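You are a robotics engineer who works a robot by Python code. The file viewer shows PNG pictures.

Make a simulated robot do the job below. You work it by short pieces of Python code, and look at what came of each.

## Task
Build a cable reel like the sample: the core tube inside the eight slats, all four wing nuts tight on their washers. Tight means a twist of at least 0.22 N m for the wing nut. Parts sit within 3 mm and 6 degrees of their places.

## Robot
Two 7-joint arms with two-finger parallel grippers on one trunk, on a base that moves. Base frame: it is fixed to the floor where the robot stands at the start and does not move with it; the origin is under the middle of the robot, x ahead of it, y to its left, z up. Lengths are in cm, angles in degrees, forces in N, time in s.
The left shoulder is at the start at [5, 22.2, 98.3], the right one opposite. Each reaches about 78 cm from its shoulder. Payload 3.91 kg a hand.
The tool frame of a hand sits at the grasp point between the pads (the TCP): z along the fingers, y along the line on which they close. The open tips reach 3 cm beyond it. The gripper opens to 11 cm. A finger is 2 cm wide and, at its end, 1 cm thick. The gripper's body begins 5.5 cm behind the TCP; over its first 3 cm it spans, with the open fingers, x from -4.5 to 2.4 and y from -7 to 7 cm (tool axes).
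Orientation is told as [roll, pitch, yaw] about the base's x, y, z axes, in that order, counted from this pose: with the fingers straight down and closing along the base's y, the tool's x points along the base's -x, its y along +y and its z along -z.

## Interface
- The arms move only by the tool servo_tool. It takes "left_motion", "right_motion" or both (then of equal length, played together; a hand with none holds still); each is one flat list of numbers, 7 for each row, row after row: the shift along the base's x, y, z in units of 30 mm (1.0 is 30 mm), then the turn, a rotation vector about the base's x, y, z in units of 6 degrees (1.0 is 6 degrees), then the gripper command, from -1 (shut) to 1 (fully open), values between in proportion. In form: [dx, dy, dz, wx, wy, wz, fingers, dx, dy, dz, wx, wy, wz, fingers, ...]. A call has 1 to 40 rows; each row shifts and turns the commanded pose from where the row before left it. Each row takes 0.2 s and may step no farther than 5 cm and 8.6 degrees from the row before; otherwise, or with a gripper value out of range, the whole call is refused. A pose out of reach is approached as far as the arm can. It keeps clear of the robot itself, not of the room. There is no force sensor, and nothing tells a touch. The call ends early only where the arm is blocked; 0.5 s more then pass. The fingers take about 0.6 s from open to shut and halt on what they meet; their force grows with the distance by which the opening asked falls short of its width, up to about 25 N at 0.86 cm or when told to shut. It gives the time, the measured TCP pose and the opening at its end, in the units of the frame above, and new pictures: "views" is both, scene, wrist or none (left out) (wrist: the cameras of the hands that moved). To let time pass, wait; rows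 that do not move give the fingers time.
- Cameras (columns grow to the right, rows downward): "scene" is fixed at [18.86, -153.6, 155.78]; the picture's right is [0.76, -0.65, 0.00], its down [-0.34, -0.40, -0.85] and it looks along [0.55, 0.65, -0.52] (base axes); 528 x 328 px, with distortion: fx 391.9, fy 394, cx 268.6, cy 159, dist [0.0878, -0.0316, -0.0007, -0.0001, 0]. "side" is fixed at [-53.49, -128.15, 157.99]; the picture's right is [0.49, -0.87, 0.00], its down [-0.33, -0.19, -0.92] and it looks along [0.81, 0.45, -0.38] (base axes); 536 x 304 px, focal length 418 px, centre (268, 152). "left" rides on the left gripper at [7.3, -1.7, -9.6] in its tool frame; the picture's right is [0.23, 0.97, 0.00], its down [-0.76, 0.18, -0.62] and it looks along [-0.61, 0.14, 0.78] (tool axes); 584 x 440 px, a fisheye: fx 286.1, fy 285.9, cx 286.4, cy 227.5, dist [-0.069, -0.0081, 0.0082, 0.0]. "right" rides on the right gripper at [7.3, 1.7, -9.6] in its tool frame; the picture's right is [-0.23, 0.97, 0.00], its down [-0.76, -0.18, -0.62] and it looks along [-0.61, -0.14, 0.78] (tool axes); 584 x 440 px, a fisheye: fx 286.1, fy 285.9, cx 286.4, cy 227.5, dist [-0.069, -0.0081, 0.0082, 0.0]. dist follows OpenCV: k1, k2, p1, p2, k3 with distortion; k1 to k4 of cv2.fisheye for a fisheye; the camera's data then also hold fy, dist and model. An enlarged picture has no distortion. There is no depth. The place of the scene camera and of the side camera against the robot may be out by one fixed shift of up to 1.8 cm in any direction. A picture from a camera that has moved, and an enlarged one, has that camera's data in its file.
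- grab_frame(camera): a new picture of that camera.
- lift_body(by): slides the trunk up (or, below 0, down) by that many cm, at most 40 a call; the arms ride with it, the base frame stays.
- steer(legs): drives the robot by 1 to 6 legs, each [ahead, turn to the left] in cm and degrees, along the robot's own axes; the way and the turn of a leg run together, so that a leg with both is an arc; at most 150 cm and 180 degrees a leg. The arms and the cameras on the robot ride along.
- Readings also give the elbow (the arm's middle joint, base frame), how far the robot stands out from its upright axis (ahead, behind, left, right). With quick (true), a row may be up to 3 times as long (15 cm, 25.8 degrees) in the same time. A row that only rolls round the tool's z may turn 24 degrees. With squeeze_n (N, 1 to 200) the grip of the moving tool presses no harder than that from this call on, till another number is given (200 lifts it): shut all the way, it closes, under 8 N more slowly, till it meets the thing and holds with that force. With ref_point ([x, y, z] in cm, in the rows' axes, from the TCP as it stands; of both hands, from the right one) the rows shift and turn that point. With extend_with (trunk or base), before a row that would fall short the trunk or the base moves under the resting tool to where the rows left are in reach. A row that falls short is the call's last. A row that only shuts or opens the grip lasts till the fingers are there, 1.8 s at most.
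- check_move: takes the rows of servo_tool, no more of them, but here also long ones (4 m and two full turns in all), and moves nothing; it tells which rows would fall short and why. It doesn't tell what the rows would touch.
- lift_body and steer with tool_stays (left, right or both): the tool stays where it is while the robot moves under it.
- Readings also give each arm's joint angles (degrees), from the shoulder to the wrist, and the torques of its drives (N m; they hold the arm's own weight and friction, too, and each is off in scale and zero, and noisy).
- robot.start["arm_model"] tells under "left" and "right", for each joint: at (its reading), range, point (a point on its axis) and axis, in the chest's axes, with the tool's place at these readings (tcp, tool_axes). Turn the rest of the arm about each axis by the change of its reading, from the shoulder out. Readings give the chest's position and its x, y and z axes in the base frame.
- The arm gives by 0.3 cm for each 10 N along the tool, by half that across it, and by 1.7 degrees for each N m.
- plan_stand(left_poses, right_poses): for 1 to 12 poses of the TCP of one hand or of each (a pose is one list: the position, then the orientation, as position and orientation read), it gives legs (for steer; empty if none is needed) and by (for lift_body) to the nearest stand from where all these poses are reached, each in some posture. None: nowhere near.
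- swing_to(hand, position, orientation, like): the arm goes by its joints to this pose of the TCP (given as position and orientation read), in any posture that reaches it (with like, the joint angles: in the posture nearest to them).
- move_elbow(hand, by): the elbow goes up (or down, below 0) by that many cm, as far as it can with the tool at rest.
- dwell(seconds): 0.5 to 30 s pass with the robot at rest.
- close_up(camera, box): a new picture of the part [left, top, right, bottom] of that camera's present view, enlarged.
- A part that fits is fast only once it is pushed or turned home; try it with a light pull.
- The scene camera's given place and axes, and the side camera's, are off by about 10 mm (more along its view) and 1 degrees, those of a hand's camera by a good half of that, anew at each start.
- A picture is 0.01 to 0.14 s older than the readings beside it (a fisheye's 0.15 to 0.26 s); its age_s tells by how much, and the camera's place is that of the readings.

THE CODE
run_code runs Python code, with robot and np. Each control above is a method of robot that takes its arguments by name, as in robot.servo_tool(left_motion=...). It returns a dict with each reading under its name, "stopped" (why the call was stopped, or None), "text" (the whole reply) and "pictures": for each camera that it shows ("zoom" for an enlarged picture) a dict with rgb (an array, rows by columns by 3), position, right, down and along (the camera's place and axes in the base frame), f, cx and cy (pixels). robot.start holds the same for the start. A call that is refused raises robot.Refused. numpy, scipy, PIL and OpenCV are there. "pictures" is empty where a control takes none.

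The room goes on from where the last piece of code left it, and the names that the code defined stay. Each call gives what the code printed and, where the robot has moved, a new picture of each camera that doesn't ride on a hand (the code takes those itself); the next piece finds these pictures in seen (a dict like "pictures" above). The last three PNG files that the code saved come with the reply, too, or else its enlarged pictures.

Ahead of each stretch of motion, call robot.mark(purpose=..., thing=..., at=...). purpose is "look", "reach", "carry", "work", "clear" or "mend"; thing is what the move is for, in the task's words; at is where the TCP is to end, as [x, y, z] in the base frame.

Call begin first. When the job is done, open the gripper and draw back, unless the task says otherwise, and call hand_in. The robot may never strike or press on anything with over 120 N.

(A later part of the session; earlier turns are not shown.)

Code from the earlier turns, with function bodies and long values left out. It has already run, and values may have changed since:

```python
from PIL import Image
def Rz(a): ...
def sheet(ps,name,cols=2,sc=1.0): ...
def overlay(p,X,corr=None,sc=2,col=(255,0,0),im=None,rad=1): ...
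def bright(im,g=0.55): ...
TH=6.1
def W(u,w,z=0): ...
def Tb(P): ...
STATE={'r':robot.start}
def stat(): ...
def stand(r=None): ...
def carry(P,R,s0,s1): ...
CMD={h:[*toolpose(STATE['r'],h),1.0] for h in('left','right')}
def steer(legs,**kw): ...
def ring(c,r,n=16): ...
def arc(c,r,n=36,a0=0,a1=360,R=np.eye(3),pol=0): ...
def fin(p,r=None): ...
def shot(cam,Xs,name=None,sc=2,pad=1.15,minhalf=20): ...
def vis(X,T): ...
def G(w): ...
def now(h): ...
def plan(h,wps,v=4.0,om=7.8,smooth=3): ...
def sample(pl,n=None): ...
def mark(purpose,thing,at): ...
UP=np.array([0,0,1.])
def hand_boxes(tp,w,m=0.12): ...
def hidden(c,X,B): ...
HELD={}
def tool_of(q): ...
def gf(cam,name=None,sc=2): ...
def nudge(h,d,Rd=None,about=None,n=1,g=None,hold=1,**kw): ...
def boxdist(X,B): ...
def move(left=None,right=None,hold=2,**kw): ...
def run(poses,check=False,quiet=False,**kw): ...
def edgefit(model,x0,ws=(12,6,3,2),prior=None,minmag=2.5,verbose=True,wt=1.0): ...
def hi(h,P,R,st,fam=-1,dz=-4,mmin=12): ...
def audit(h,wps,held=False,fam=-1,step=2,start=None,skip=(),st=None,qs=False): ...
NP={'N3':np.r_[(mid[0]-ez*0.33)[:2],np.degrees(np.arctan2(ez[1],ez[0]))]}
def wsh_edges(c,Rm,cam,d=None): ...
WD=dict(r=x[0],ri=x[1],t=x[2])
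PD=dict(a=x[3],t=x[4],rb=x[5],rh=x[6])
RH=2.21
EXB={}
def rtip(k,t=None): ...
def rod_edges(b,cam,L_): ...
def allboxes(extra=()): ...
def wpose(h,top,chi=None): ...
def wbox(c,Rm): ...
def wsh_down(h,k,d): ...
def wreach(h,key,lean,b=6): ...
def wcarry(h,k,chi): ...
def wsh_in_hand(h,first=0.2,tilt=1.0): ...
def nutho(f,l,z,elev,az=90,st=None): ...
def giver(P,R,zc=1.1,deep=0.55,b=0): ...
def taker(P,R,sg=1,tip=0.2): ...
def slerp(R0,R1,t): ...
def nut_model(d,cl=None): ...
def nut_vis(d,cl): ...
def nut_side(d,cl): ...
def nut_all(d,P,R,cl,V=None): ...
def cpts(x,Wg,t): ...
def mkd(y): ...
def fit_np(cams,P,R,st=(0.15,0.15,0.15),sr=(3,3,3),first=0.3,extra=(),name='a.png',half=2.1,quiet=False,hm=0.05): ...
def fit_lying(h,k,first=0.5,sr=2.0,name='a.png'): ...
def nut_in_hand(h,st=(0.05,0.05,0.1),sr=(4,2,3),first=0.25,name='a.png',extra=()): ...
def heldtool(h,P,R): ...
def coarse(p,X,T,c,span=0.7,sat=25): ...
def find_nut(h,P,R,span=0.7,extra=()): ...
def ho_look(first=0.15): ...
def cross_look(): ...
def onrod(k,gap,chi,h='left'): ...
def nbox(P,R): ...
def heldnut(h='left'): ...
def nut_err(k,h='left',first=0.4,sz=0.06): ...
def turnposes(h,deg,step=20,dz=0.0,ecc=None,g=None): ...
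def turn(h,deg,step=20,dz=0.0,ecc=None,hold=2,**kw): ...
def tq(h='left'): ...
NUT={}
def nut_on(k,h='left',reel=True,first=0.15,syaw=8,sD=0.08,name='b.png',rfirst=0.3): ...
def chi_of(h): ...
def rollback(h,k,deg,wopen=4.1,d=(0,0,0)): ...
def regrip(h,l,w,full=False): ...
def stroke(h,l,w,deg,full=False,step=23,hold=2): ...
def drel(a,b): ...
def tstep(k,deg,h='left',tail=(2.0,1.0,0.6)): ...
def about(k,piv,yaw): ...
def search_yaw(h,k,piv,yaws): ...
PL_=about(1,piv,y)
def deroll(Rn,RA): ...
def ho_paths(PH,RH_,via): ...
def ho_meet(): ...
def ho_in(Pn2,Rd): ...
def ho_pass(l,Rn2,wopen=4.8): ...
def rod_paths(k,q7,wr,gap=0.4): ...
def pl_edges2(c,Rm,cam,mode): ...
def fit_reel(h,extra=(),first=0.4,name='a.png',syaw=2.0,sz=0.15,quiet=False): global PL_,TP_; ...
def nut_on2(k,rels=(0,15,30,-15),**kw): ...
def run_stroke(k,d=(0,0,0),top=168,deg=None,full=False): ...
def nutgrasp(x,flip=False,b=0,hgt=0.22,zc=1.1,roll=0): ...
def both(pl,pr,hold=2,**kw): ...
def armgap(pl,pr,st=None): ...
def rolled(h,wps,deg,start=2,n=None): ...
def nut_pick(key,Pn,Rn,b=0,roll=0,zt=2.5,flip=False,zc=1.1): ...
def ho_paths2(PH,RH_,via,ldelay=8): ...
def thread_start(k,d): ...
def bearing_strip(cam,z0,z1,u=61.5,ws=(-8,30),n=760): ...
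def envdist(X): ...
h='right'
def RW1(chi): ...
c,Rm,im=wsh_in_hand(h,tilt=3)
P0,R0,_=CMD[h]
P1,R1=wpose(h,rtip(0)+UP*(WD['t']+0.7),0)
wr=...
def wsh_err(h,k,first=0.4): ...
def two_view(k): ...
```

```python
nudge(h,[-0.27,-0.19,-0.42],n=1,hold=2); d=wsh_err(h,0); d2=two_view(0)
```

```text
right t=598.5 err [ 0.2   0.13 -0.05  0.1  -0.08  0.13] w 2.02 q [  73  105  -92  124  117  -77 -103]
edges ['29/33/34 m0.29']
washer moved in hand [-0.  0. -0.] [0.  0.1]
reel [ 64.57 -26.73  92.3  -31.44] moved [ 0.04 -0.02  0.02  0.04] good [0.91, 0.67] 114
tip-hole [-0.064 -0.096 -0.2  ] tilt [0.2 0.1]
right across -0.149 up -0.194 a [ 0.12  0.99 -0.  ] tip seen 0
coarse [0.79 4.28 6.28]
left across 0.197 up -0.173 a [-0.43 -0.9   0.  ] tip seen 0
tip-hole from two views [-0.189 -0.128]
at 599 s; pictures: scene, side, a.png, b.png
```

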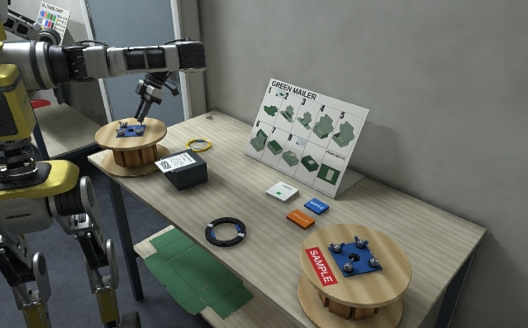

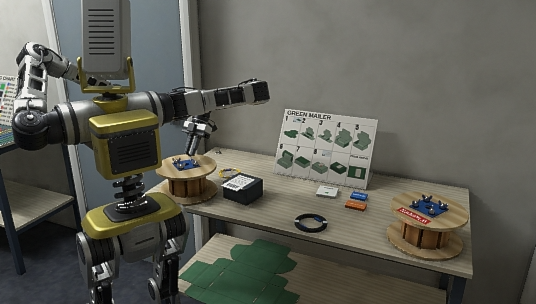

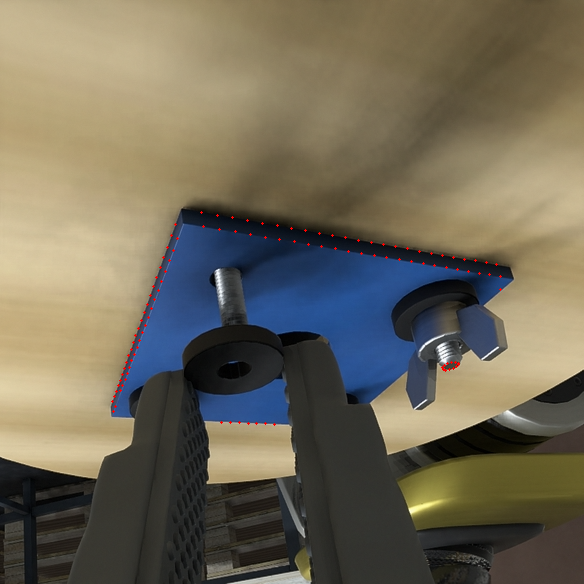

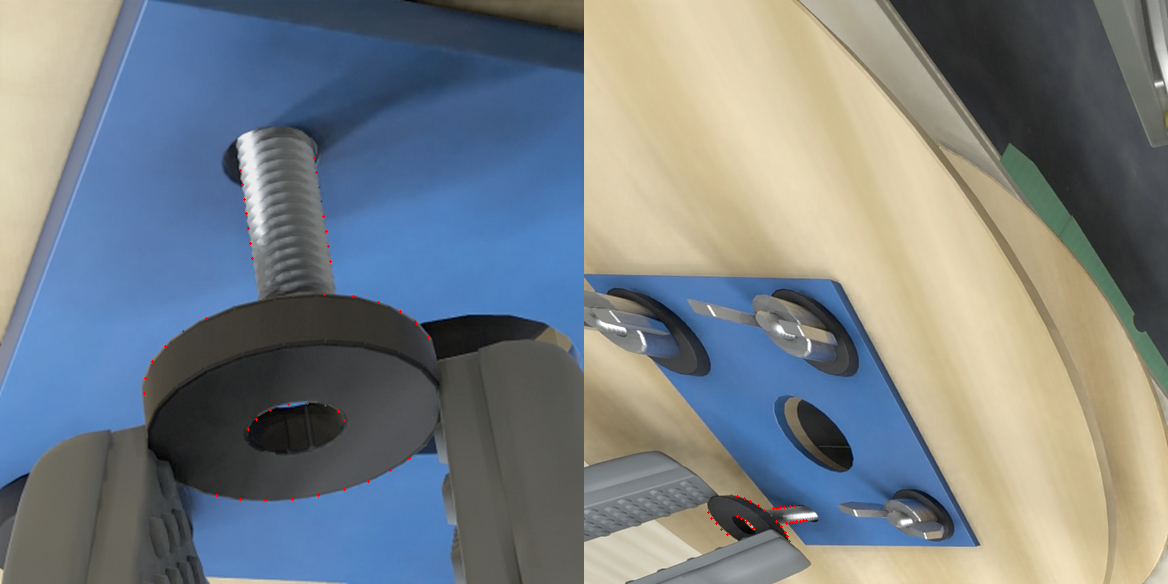

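```python
P,R,g=CMD[h]; dl=np.array([-0.085,-0.125,0]); run({h:[(P+dl-UP*0.08,R,g),(P+dl-UP*0.3,R,g)]+[(P+dl-UP*0.52,R,g)]*3})
c,Rm,im=wsh_in_hand(h,tilt=5); d=wsh_err(h,0); print(tq('right'))
```

```text
right t=599.7 err [ 0.31  0.13 -0.07  0.18  0.15  0.11] w 2.02 q [  73  105  -93  124  117  -76 -104]
edges ['28/34/34 m0.35']
washer moved in hand [ 0.    0.   -0.01] [-0.1  0. ]
edges ['29/34/34 m0.31']
washer moved in hand [ 0.    0.   -0.01] [-0. -0.]
reel [ 64.62 -26.66  92.26 -31.45] moved [ 0.05  0.06 -0.02 -0.02] good [0.96, 0.68] 114
tip-hole [-0.037  0.088  0.286] tilt [0.5 0.2]
[ 2.12  4.2   5.16  0.51 -0.01 -0.37  0.06]
at 600 s; pictures: scene, side, a.png, b.png
```

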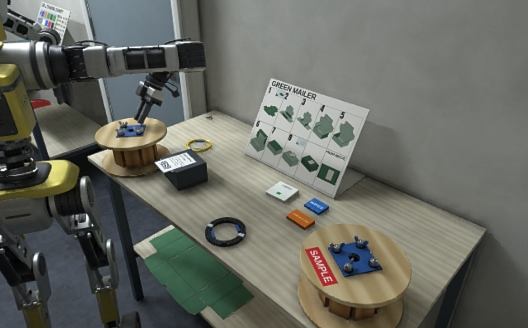

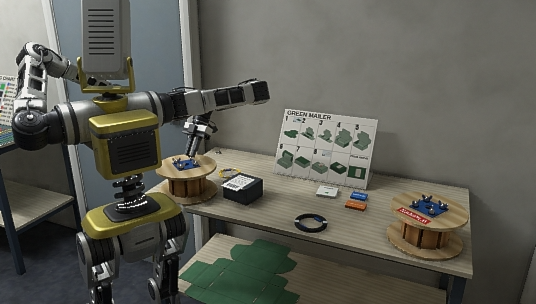

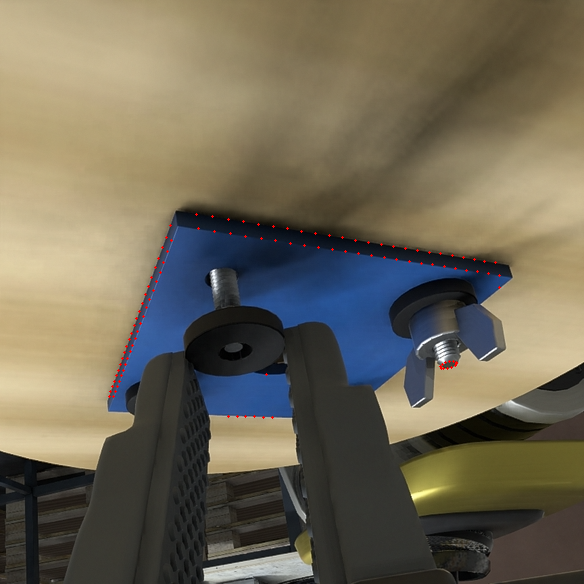

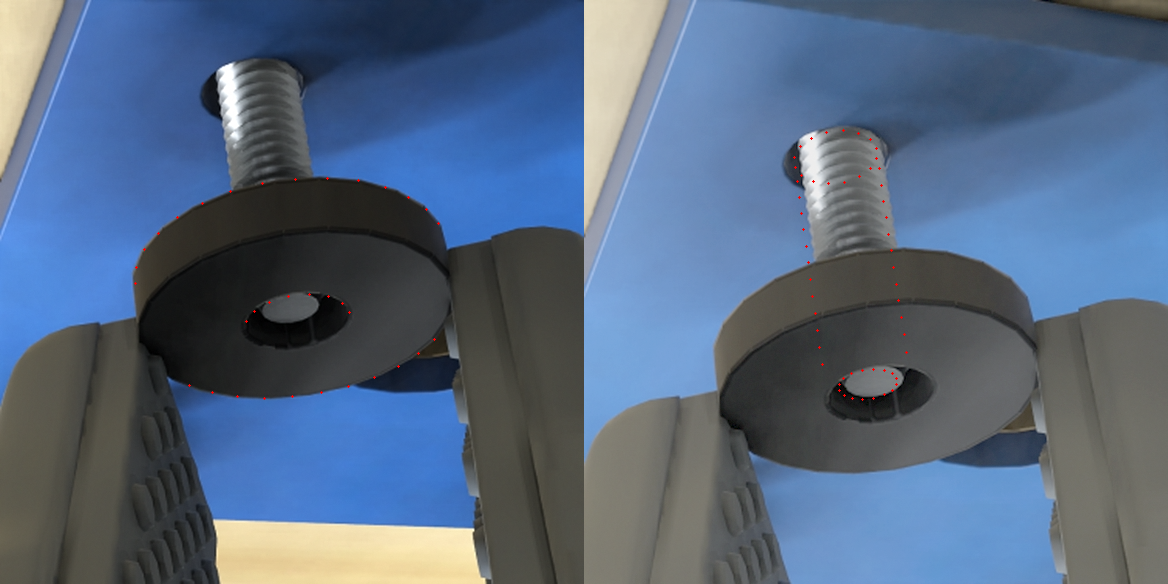

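```python
wsh_down(h,0,np.array([-0.03,0.05,0.29]))
PN,RN=nutgrasp(NP['N2'],False,-13,hgt=0.35); P0,R0,_=CMD[h]
wr=[(P0+UP*4,None,G(3.6),2.0),(W(30,-12,98),slerp(R0,RN,0.5),G(4.5)),(PN+UP*8-Rz(TH)@[3,0.5,0],RN,None),(PN+UP*2.5,RN,None,2.5)]
audit('right',wr+[(PN,RN,None,1)],qs=True); armgap([CMD['left']],sample(plan('right',wr))); ok=move(right=wr,check=True)
```

```text
right t=600.6 err [ 0.24  0.02 -0.09  0.09  0.12  0.12] w 2.02 q [  71  104  -95  123  116  -74 -105]
edges ['26/33/34 m0.30']
washer moved in hand [ 0.02 -0.   -0.03] [0.3 0.2]
gap to plate 0.07 off axis [-0.02 -0.17]
right 19/-1.3ro[109 -86 -99] 19/1.2ro[111 -90 -98] 13/3.7to[ 102  -95 -102] 23/7.2[  92  -91 -111] 31/10.0[  83  -84 -120] 41/6.1[  78  -74 -128] 36/3.7wa[  85  -60 -135] 29/2.2wa[ 101  -51 -142] 17/0.6ta[ 116  -45 -147] 18/0.3ta[ 116  -45 -147]
arm-arm [14.2, 13.9, 16.5, 21.0, 25.8, 28.1, 27.5, 25.0]
18 rows: every row is in reach
at 601 s; pictures: scene, side, b.png
```

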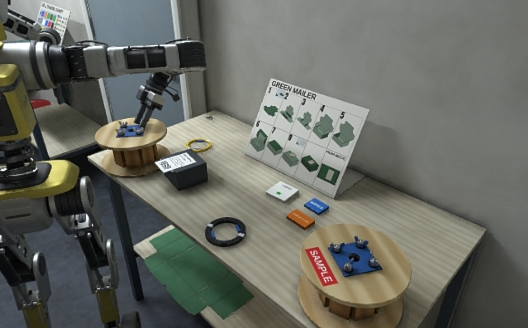

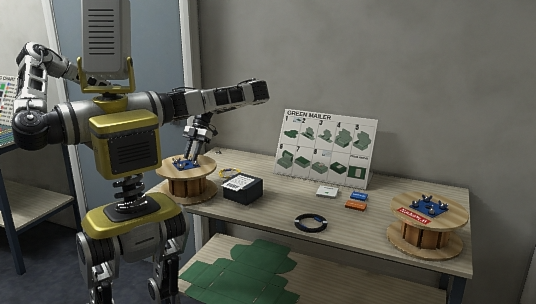

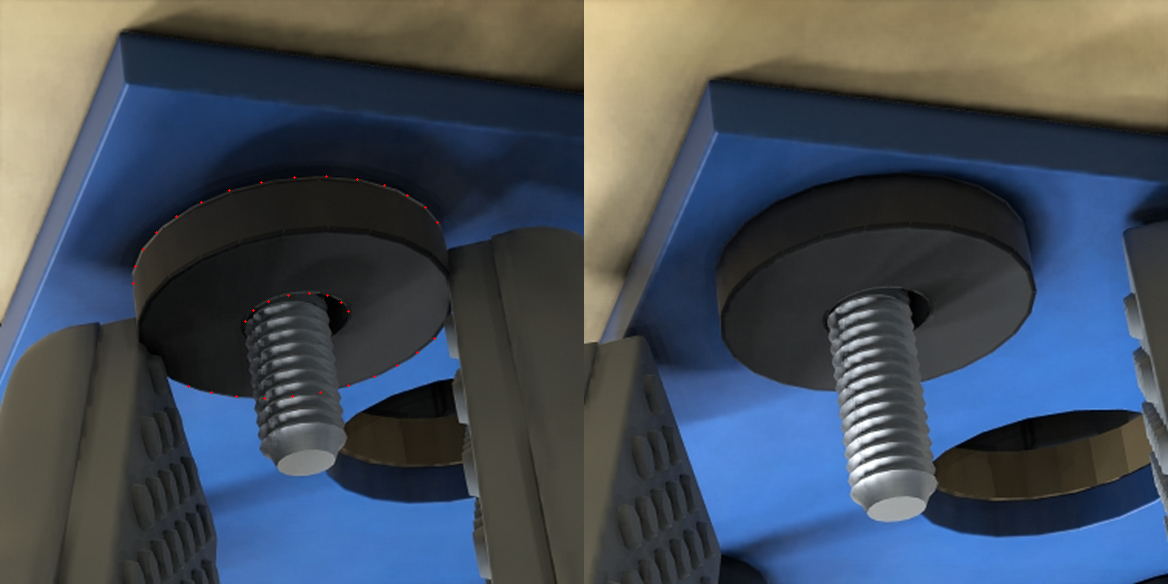

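```python
P,R=now('right'); ims=[]
G_=np.array([[x_,1.7,z_] for x_ in(6,8,10,12) for z_ in(-8,-10,-12,-14)]); X=P+G_@R.T
for cam in('scene','side'):
    p=shot(cam,np.r_[X,[P+R@[0,0,3],P+R@[-5,0,-16]]]); ims.append(overlay(p,np.r_[X,[P+R@[7.3,1.7,-9.6]]],None,2,rad=2))
sheet(ims,'a.png',cols=1)
```

```text
at 601 s; pictures: a.png
```

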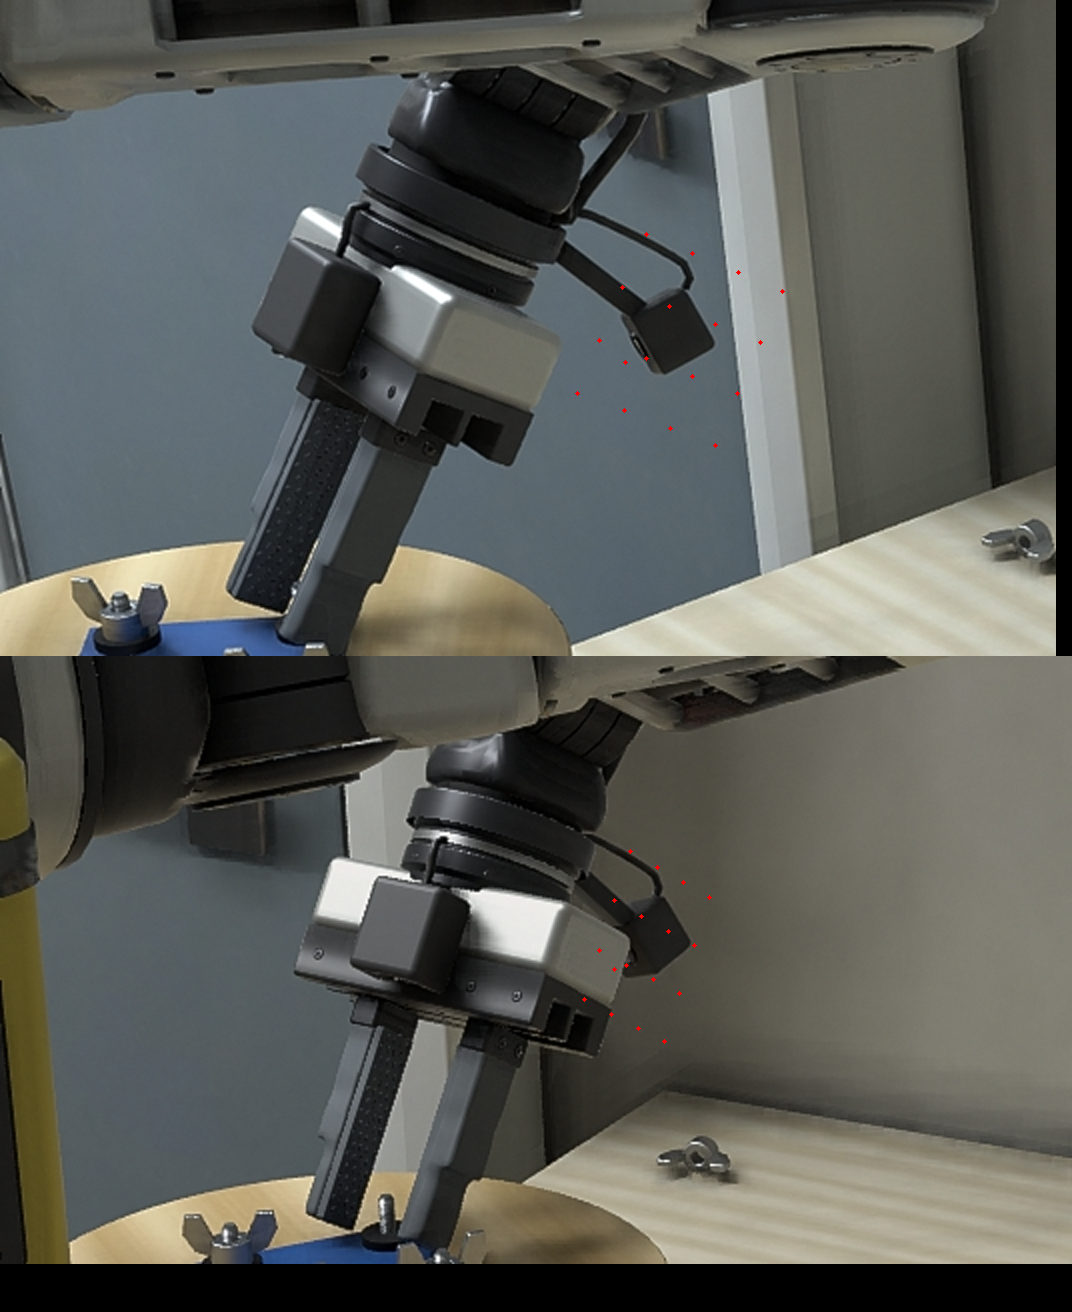

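```python
mark('reach','wing nut',PN)
move(right=wr,check='go'); Pn,Rn=fit_lying('right','N2',first=0.8,sr=3); print(Tb(Pn)); Image.fromarray(gf('right')['rgb']).save('b.png')
```

```text
right t=604.9 err [ 0.15  0.02 -0.11 -0.17 -0.04  0.11] w 4.47 q [  67   62  -89   46   88  -58 -143]
nut moved (own axes) [ 0.07 -0.2   0.02] [-0.8  1.1  0.7] good [0.74] [84]
N2 [ 105.78  -13.11 -163.6     0.      1.5     0.  ] z 0.54
[53.382 -6.618 80.449]
at 605 s; pictures: scene, side, a.png, b.png
```

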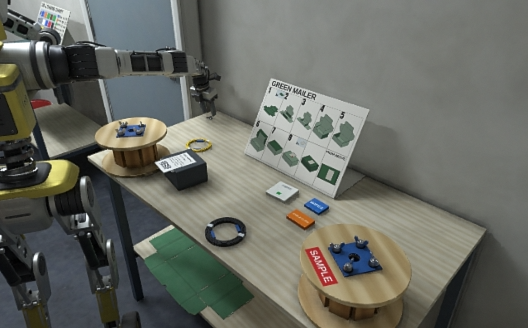

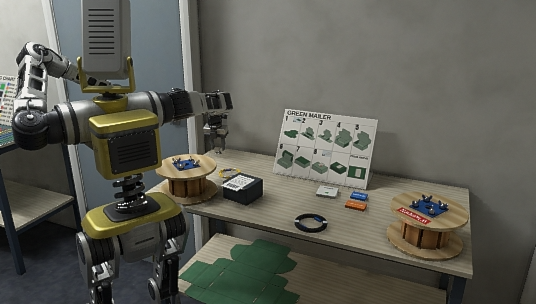

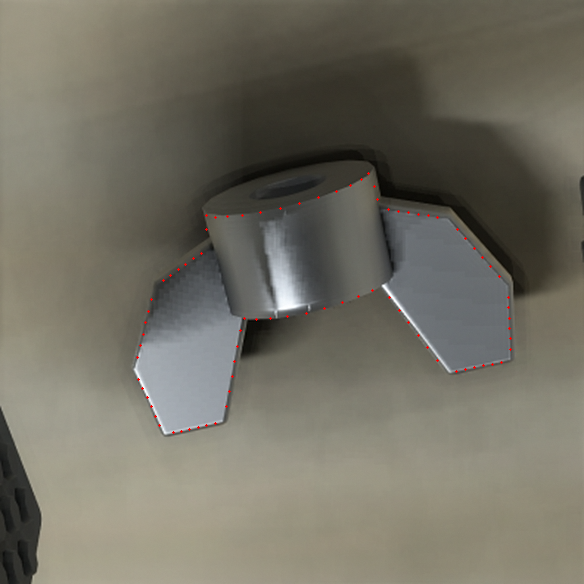

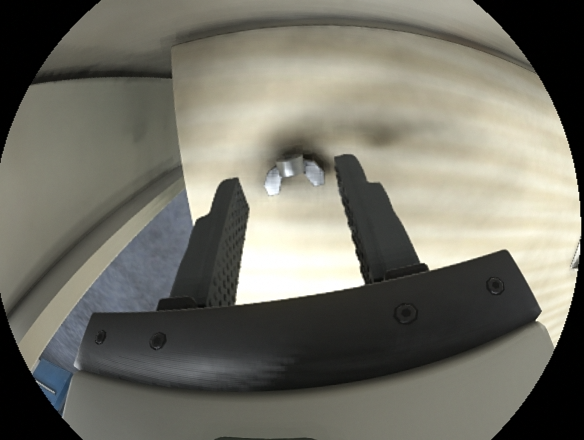

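```python
Pn=Pn+(STATE['nutims'] and 0)+ (now('right')[0]+now('right')[1]@[7.3,1.7,-9.6]-Pn)/17*0.1
nut_pick('N2',Pn,Rn,b=-13,roll=0,zt=2.6,zc=0.9)
```

```text
right t=606.0 err [ 0.21 -0.13  0.06  0.32  0.08  0.21] w 4.47 q [  63   60  -88   41   90  -54 -148]
nut moved (own axes) [ 0.1   0.07 -0.2 ] [ 0.6 -0.5 -1.8] good [0.61] [85]
N2 [ 106.    -13.14 -164.11    0.     -0.27    0.  ] z 0.82
in tool [ 0.04 -0.09  2.51]
 right t=607.5 err [ 0.24 -0.09  0.17  0.35  0.1   0.23] w 3.27 q [  63   59  -88   40   90  -55 -148]
nut moved (own axes) [0.03 0.12 0.03] [ 0.  -0.  -5.8] good [0.68] [72]
[0.86 0.03 2.68] [[-0.034, 0.212, -0.977], [0.995, 0.099, -0.013], [0.094, -0.972, -0.215]]
at 608 s; pictures: scene, side, a.png
```

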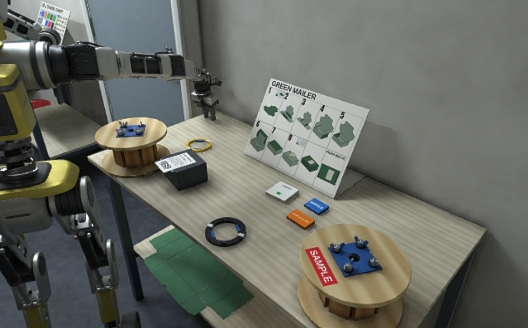

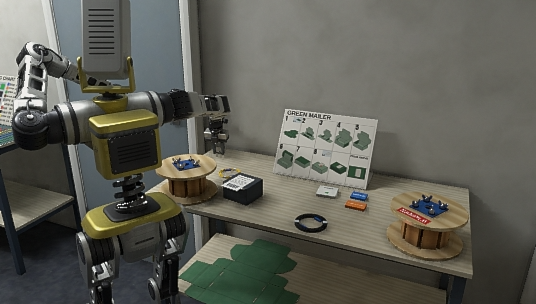

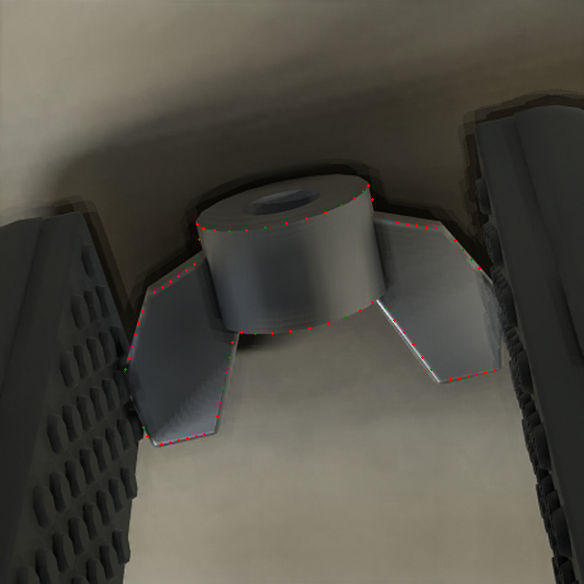

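```python
s60=stand(); s20=s60.copy(); s20[3]=s60[3]-40
PH,RH_=nutho(39,-17,102.5,55,st=s20); l,Rl=HELD['right']; Rd=deroll(Rl,np.eye(3)); RA=RH_@Rd.T; PA=PH-RA@l; PB,RB=taker(PH,RH_)
P0,R0,_=CMD['right']; L0,LR0,_=CMD['left']
wr=[(P0+UP*4-Rz(TH)@[0.7,0,0],None,None,2.5),(W(42,-10,95),slerp(R0,RA,0.2),None),(W(28,-16,102),slerp(R0,RA,0.65),None),(PA,RA,None,2.5)]
PB0,RB0=carry(PB-RB[:,2]*10,RB,s20,s60); wl=[(PB0,RB0,G(2.9),2.0)]
audit('right',wr,qs=True); audit('left',wl,qs=True); armgap(sample(plan('left',wl)),sample(plan('right',wr))); ok=move(left=wl,right=wr,check=True)
for a in(0,10,20,30,40,43):
    s=s60.copy(); s[3]-=a; o=hi('right',PA,RA,s); Pl,Rl_=carry(PB0,RB0,s60,s); print(a,o[0].round(),o[1].round(),Tb(o[2]).round(),end=' '); armgap([(Pl,Rl_,G(2.9))],[(PA,RA,G(3.3))],s)
```

```text
right 23/1.0ta[ 112  -47 -147] 35/3.6wa[  88  -60 -136] 42/7.2[  83  -72 -122] 35/11.5[  87  -80 -109] 28/10.0[ 96 -81 -96] 18/7.5[ 94 -96 -82] -1/7.8 -1/7.2 -1/7.8 -1/7.8
left 14/12.1[  83 -100   83] 17/14.9[ 83 -97  83] 25/18.6[ 86 -90  83] 29/22.6[ 86 -85  84] 34/24.3[ 88 -80  84] 34/24.3[ 88 -80  84]
arm-arm [23.5, 29.3, 33.7, 33.7, 32.7, 31.9, 32.2, 31.9, 31.6]
19 rows: every row is in reach
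Traceback (most recent call last):
  File "code311", line 8, in <module>
    s=s60.copy(); s[3]-=a; o=hi('right',PA,RA,s); Pl,Rl_=carry(PB0,RB0,s60,s); print(a,o[0].round(),o[1].round(),Tb(o[2]).round(),end=' '); armgap([(Pl,Rl_,G(2.9))],[(PA,RA,G(3.3))],s)
                                                                                       ~^^^
TypeError: 'NoneType' object is not subscriptable
at 608 s; pictures: scene, side
```

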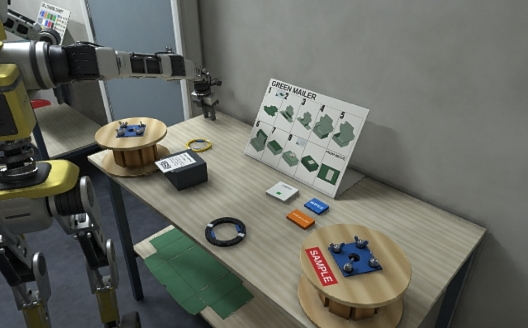

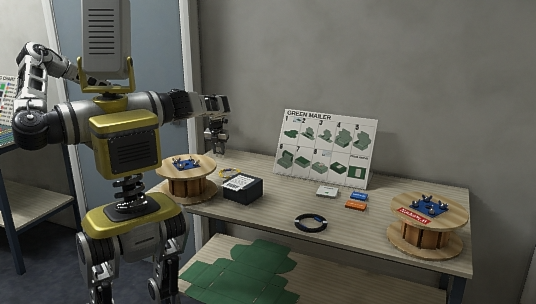

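```python
PM,RM=W(31,-16,103),slerp(R0,RA,0.55)
wr=[(P0+UP*4-Rz(TH)@[0.7,0,0],None,None,2.5),(W(42,-10,96),slerp(R0,RA,0.22),None),(PM,RM,None,3.0)]
audit('right',wr,qs=True)
for a in(0,10,20,30,40,43):
    s=s60.copy(); s[3]-=a; o=hi('right',PM,RM,s); Pl,Rl_=carry(PB0,RB0,s60,s); print(a,o[0].round(),o[1].round(),Tb(o[2]).round(),end=' '); armgap([(Pl,Rl_,G(2.9))],[(PM,RM,G(3.3))],s)
ok=move(left=wl,right=wr,check=True)
```

```text
right 23/1.0ta[ 112  -47 -147] 35/3.5wa[  88  -60 -136] 42/6.9[  84  -72 -123] 34/11.1[  88  -81 -110] 13/11.8[ 93 -86 -99] 34/10.0[105 -81 -92] 14/9.9[  93 -100  -87]
0 15.0 [ -40.   63.   59.  110.   93. -100.  -87.] [ 17. -43. 111.] arm-arm [32.6]
10 28.0 [-21.  81.  28. 106. 100. -87. -86.] [ 19. -46. 117.] arm-arm [25.7]
20 28.0 [ 59.  73. -53.  99.  99. -87. -85.] [ 19. -46. 117.] arm-arm [19.5]
30 28.0 [ 75.  57. -69.  89.  99. -87. -87.] [ 18. -46. 117.] arm-arm [13.9]
40 27.0 [ 80.  40. -74.  77.  98. -88. -91.] [ 16. -44. 117.] arm-arm [9.6]
43 26.0 [ 80.  34. -73.  73.  97. -89. -93.] [ 16. -44. 117.] arm-arm [8.5]
14 rows: every row is in reach
at 608 s; pictures: scene, side
```

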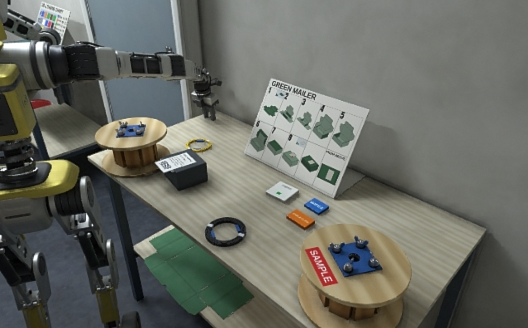

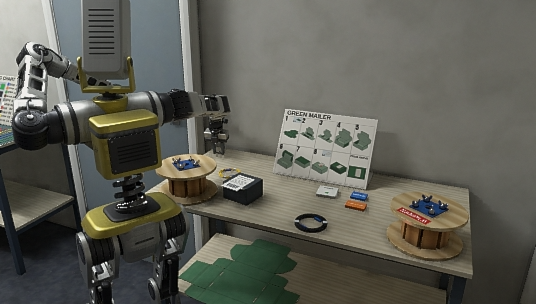

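```python
mark('carry','wing nut',PA)
move(left=wl,right=wr,check='go')
P,R=tool_of(fin(gf('right'))); fit_np(['right'],P+R@HELD['right'][0],R@HELD['right'][1],st=(0.03,0.03,0.03),sr=(4,2,6),first=0.2,name='a.png'); assert STATE['r']['right_width']>3.1
r=steer([[0,-40]],tool_stays='right'); print(r.get('stopped')); stat()
```

```text
left t=610.4 err [ 0.1   0.08 -0.15  0.2   0.18  0.22] w 2.93 q [ 120   15 -110  100  129  -42   70]
 right t=610.4 err [ 0.02 -0.02  0.14  0.38 -0.14  0.11] w 3.27 q [ 79 112 -82 110 111 -75 -92]
nut moved (own axes) [ 0.    0.03 -0.  ] [-0.7 -0.1 -0.3] good [0.79] [73]
stand [-24.485 -16.813 121.25 ] 19.1
None
left [68.96, -23.54, 113.21] [-34.7, -0.1, 25.0] w 2.93 q [ 119   15 -109  100  128  -43   70] el [ -4.  20. 135.]
right [84.61, -25.7, 103.25] [-11.3, -17.5, 154.9] w 3.27 q [ 83  41 -79  78 102 -84 -92] el [ 16. -45. 119.]
t 616.9 base [29.7, -31.59, 25.2] chest [29.44, -31.52, 121.25] out [58.6, 29.3, 34.2, 46.9]
at 617 s; pictures: scene, side, a.png
```

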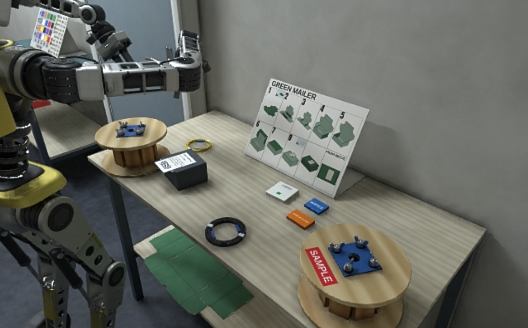

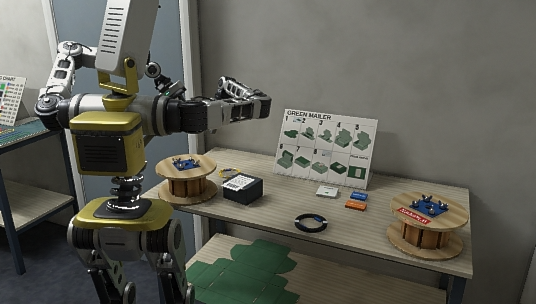

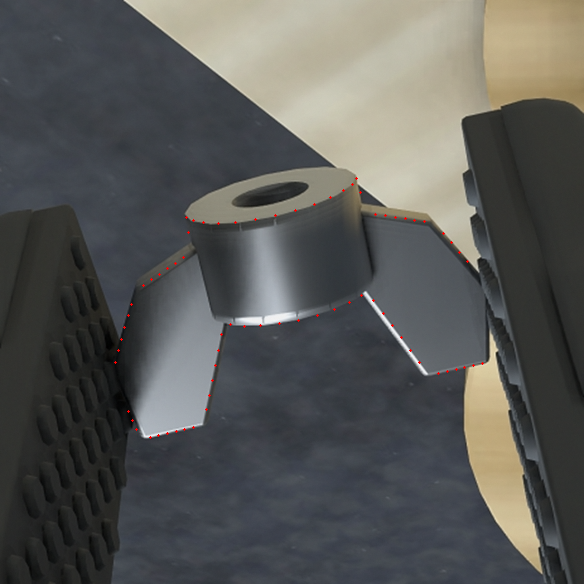

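```python
PH,RH_=nutho(39,-17,102.5,57); l,Rl=HELD['right']; Rd=deroll(Rl,np.eye(3)); RA=RH_@Rd.T; PA=PH-RA@l; PB,RB=taker(PH,RH_)
wr=[(PA-Rz(TH)@[-3,4,0]+UP*0.3,slerp(CMD['right'][1],RA,0.8),None),(PA,RA,None,2.0)]; L0=CMD['left'][0]
wl=[(L0+1e-3,None,None,np.sqrt(3)*1e-3/4),(PB-RB[:,2]*5,RB,G(2.9),1.3)]
audit('right',wr,qs=True); audit('left',wl,qs=True); armgap(sample(plan('left',wl)),sample(plan('right',wr)))
ok=move(left=wl+[(PB,RB,None,1.3)],right=wr,check=True)
def hboxes(P,R): return [(P+R@[0,0,-8.6],R,np.array([2.45,7,3.1])),(P+R@[-3.4,0,-8.5],R,np.array([1.1,2.4,2.7])),(P+R@[8.4,0,-10.9],R,np.array([1.8,3.2,1.8])),(P+R@[0,0,-15],R,np.array([4,4,3.5]))]
def boxgap(A,B):
    g=np.array([[a,b,c] for a in np.linspace(-1,1,7) for b in np.linspace(-1,1,13) for c in np.linspace(-1,1,7)])
    return min(boxdist(P+(g*hs)@R.T,b).min() for P,R,hs in A for b in B)
print('gap between the hand bodies at the grip',boxgap(hboxes(PA,RA),hboxes(PB,RB)))
```

```text
right 28/9.9[100 -86 -89] 33/9.5[108 -82 -79] 39/9.6[116 -75 -70] 33/8.3[118 -69 -60] 30/7.8[119 -63 -57] 30/7.8[119 -63 -57]
left 34/14.8[ 87 -80  84] 34/14.8[ 87 -80  84] 34/14.5[ 87 -80  84] 34/13.0[ 86 -78  84] 32/11.3[ 85 -75  84] 31/11.0[ 85 -75  85]
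arm-arm [9.0, 8.2, 8.7, 6.2, 3.2]
16 rows: every row is in reach
gap between the hand bodies at the grip 1.6226353579982027
at 617 s; pictures: scene, side
```

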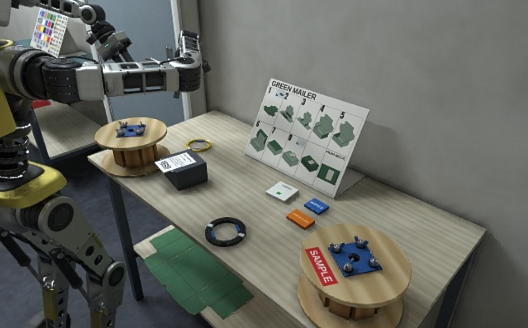

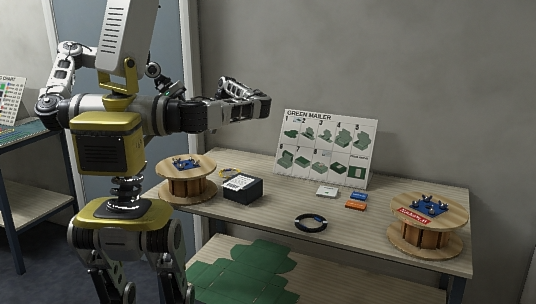

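```python
mark('carry','wing nut',PA); move(left=wl,right=wr,check='go'); Pn2,Rd=ho_meet()
```

```text
left t=619.3 err [ 0.14  0.09  0.05 -0.23 -0.01 -0.35] w 2.93 q [ 116    8 -112   96  125  -39   73]
 right t=619.3 err [ 0.01 -0.08  0.04  0.09 -0.19 -0.1 ] w 3.27 q [ 72  71 -74 114 119 -62 -57]
nut moved (own axes) [-0.01 -0.04  0.03] [-0.9 -0.3 -2. ] good [0.59] [73]
coarse [ 0.8  23.14 15.14]
nut moved (own axes) [-0.01 -0.   -0.01] [-0.4 -0.3  0.2] good [0.79] [98]
shift [-0.04 -0.25  0.08] nut in left [0.07 0.2  8.19] [[1.0, -0.001, 0.007], [-0.001, -1.0, -0.004], [0.007, 0.004, -1.0]]
at 619 s; pictures: scene, side, a.png, b.png
```

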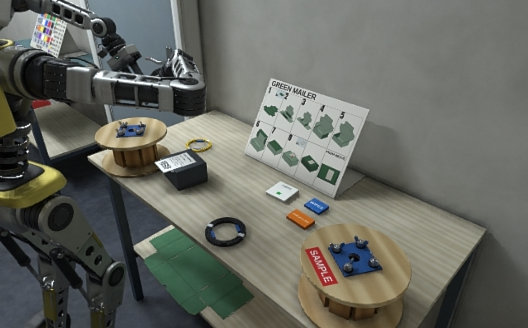

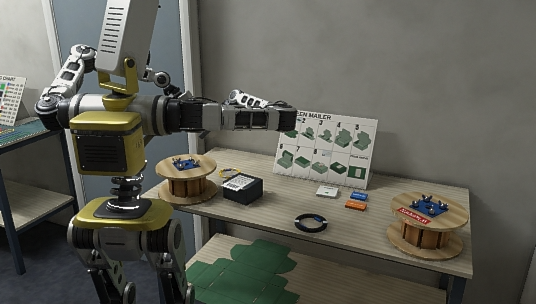

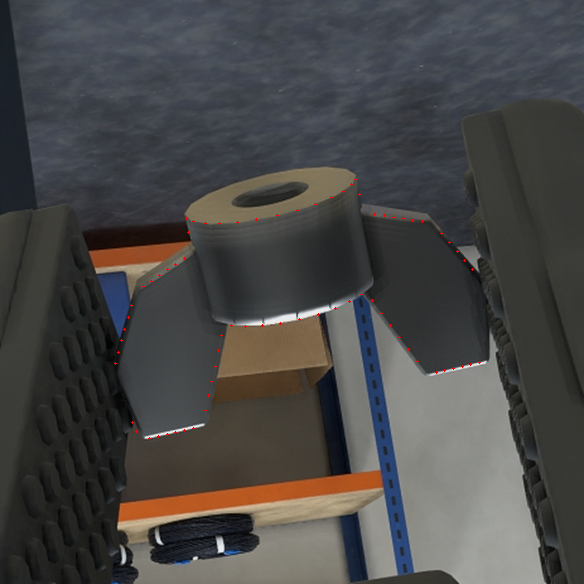

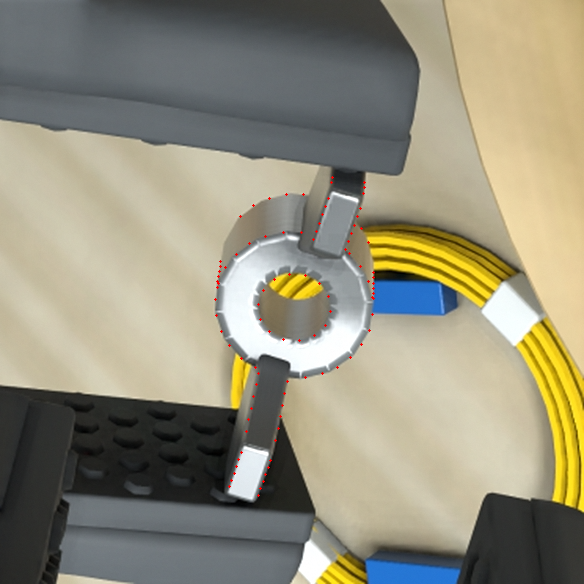

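```python
Pn2,Rn2,l=ho_in(Pn2,Rd)
```

```text
left t=620.6 err [-0.14 -0.03  0.02  0.04 -0.21  0.3 ] w 2.93 q [ 113    2 -116   93  122  -33   76]
coarse [0.78 8.45 8.45]
nut moved (own axes) [-0.01 -0.01 -0.03] [-0.1 -0.2  0.2] good [0.77] [86]
shift [-0.04 -0.1   0.02] nut in left [-0.1  -0.15  3.3 ] [[0.995, 0.098, -0.009], [0.098, -0.995, -0.003], [-0.009, 0.002, -1.0]]
at 621 s; pictures: scene, side, b.png
```

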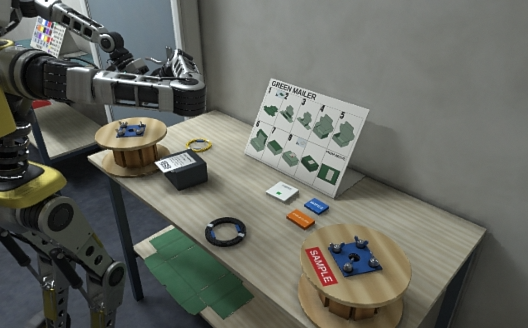

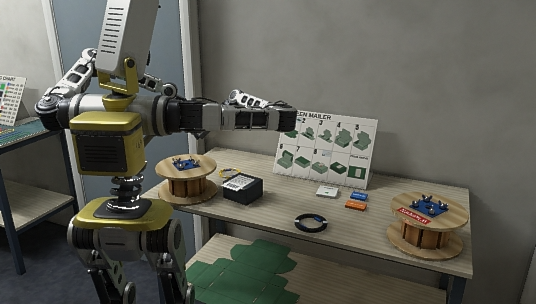

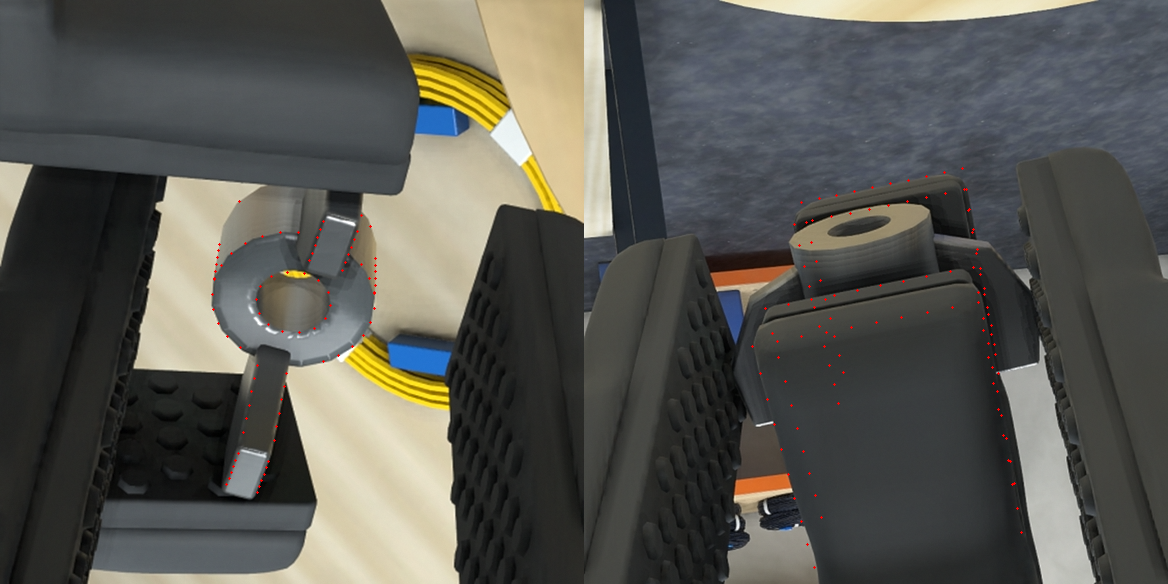

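```python
ho_pass(np.array([-0.07,-0.11,3.27]),Rn2); cross_look()
```

```text
left t=621.8 err [-0.28  0.03 -0.06  0.32  0.17  0.27] w 1.4 q [ 113    1 -116   93  123  -34   75]
nut moved (own axes) [-0.07 -0.   -0.04] [-0.1 -0.3 -0.3] good [0.78] [77]
nut moved (own axes) [-0.05  0.01 -0.01] [0.1 0.2 0.5] good [0.31] [81]
nut moved (own axes) [-0.05 -0.01  0.01] [0.1 0.  0.2] good [0.47] [73]
[-0.07 -0.    3.26] [[0.994, 0.105, -0.004], [0.105, -0.994, -0.002], [-0.004, 0.002, -1.0]] 1.4
coarse [ 0.79 -3.53  4.47]
nut moved (own axes) [-0.    0.19 -0.05] [-0.5 -0.  -0.1] good [0.76] [51]
seen from the right [-0.04  0.21 -0.02]
at 622 s; pictures: scene, side, a.png, b.png
```

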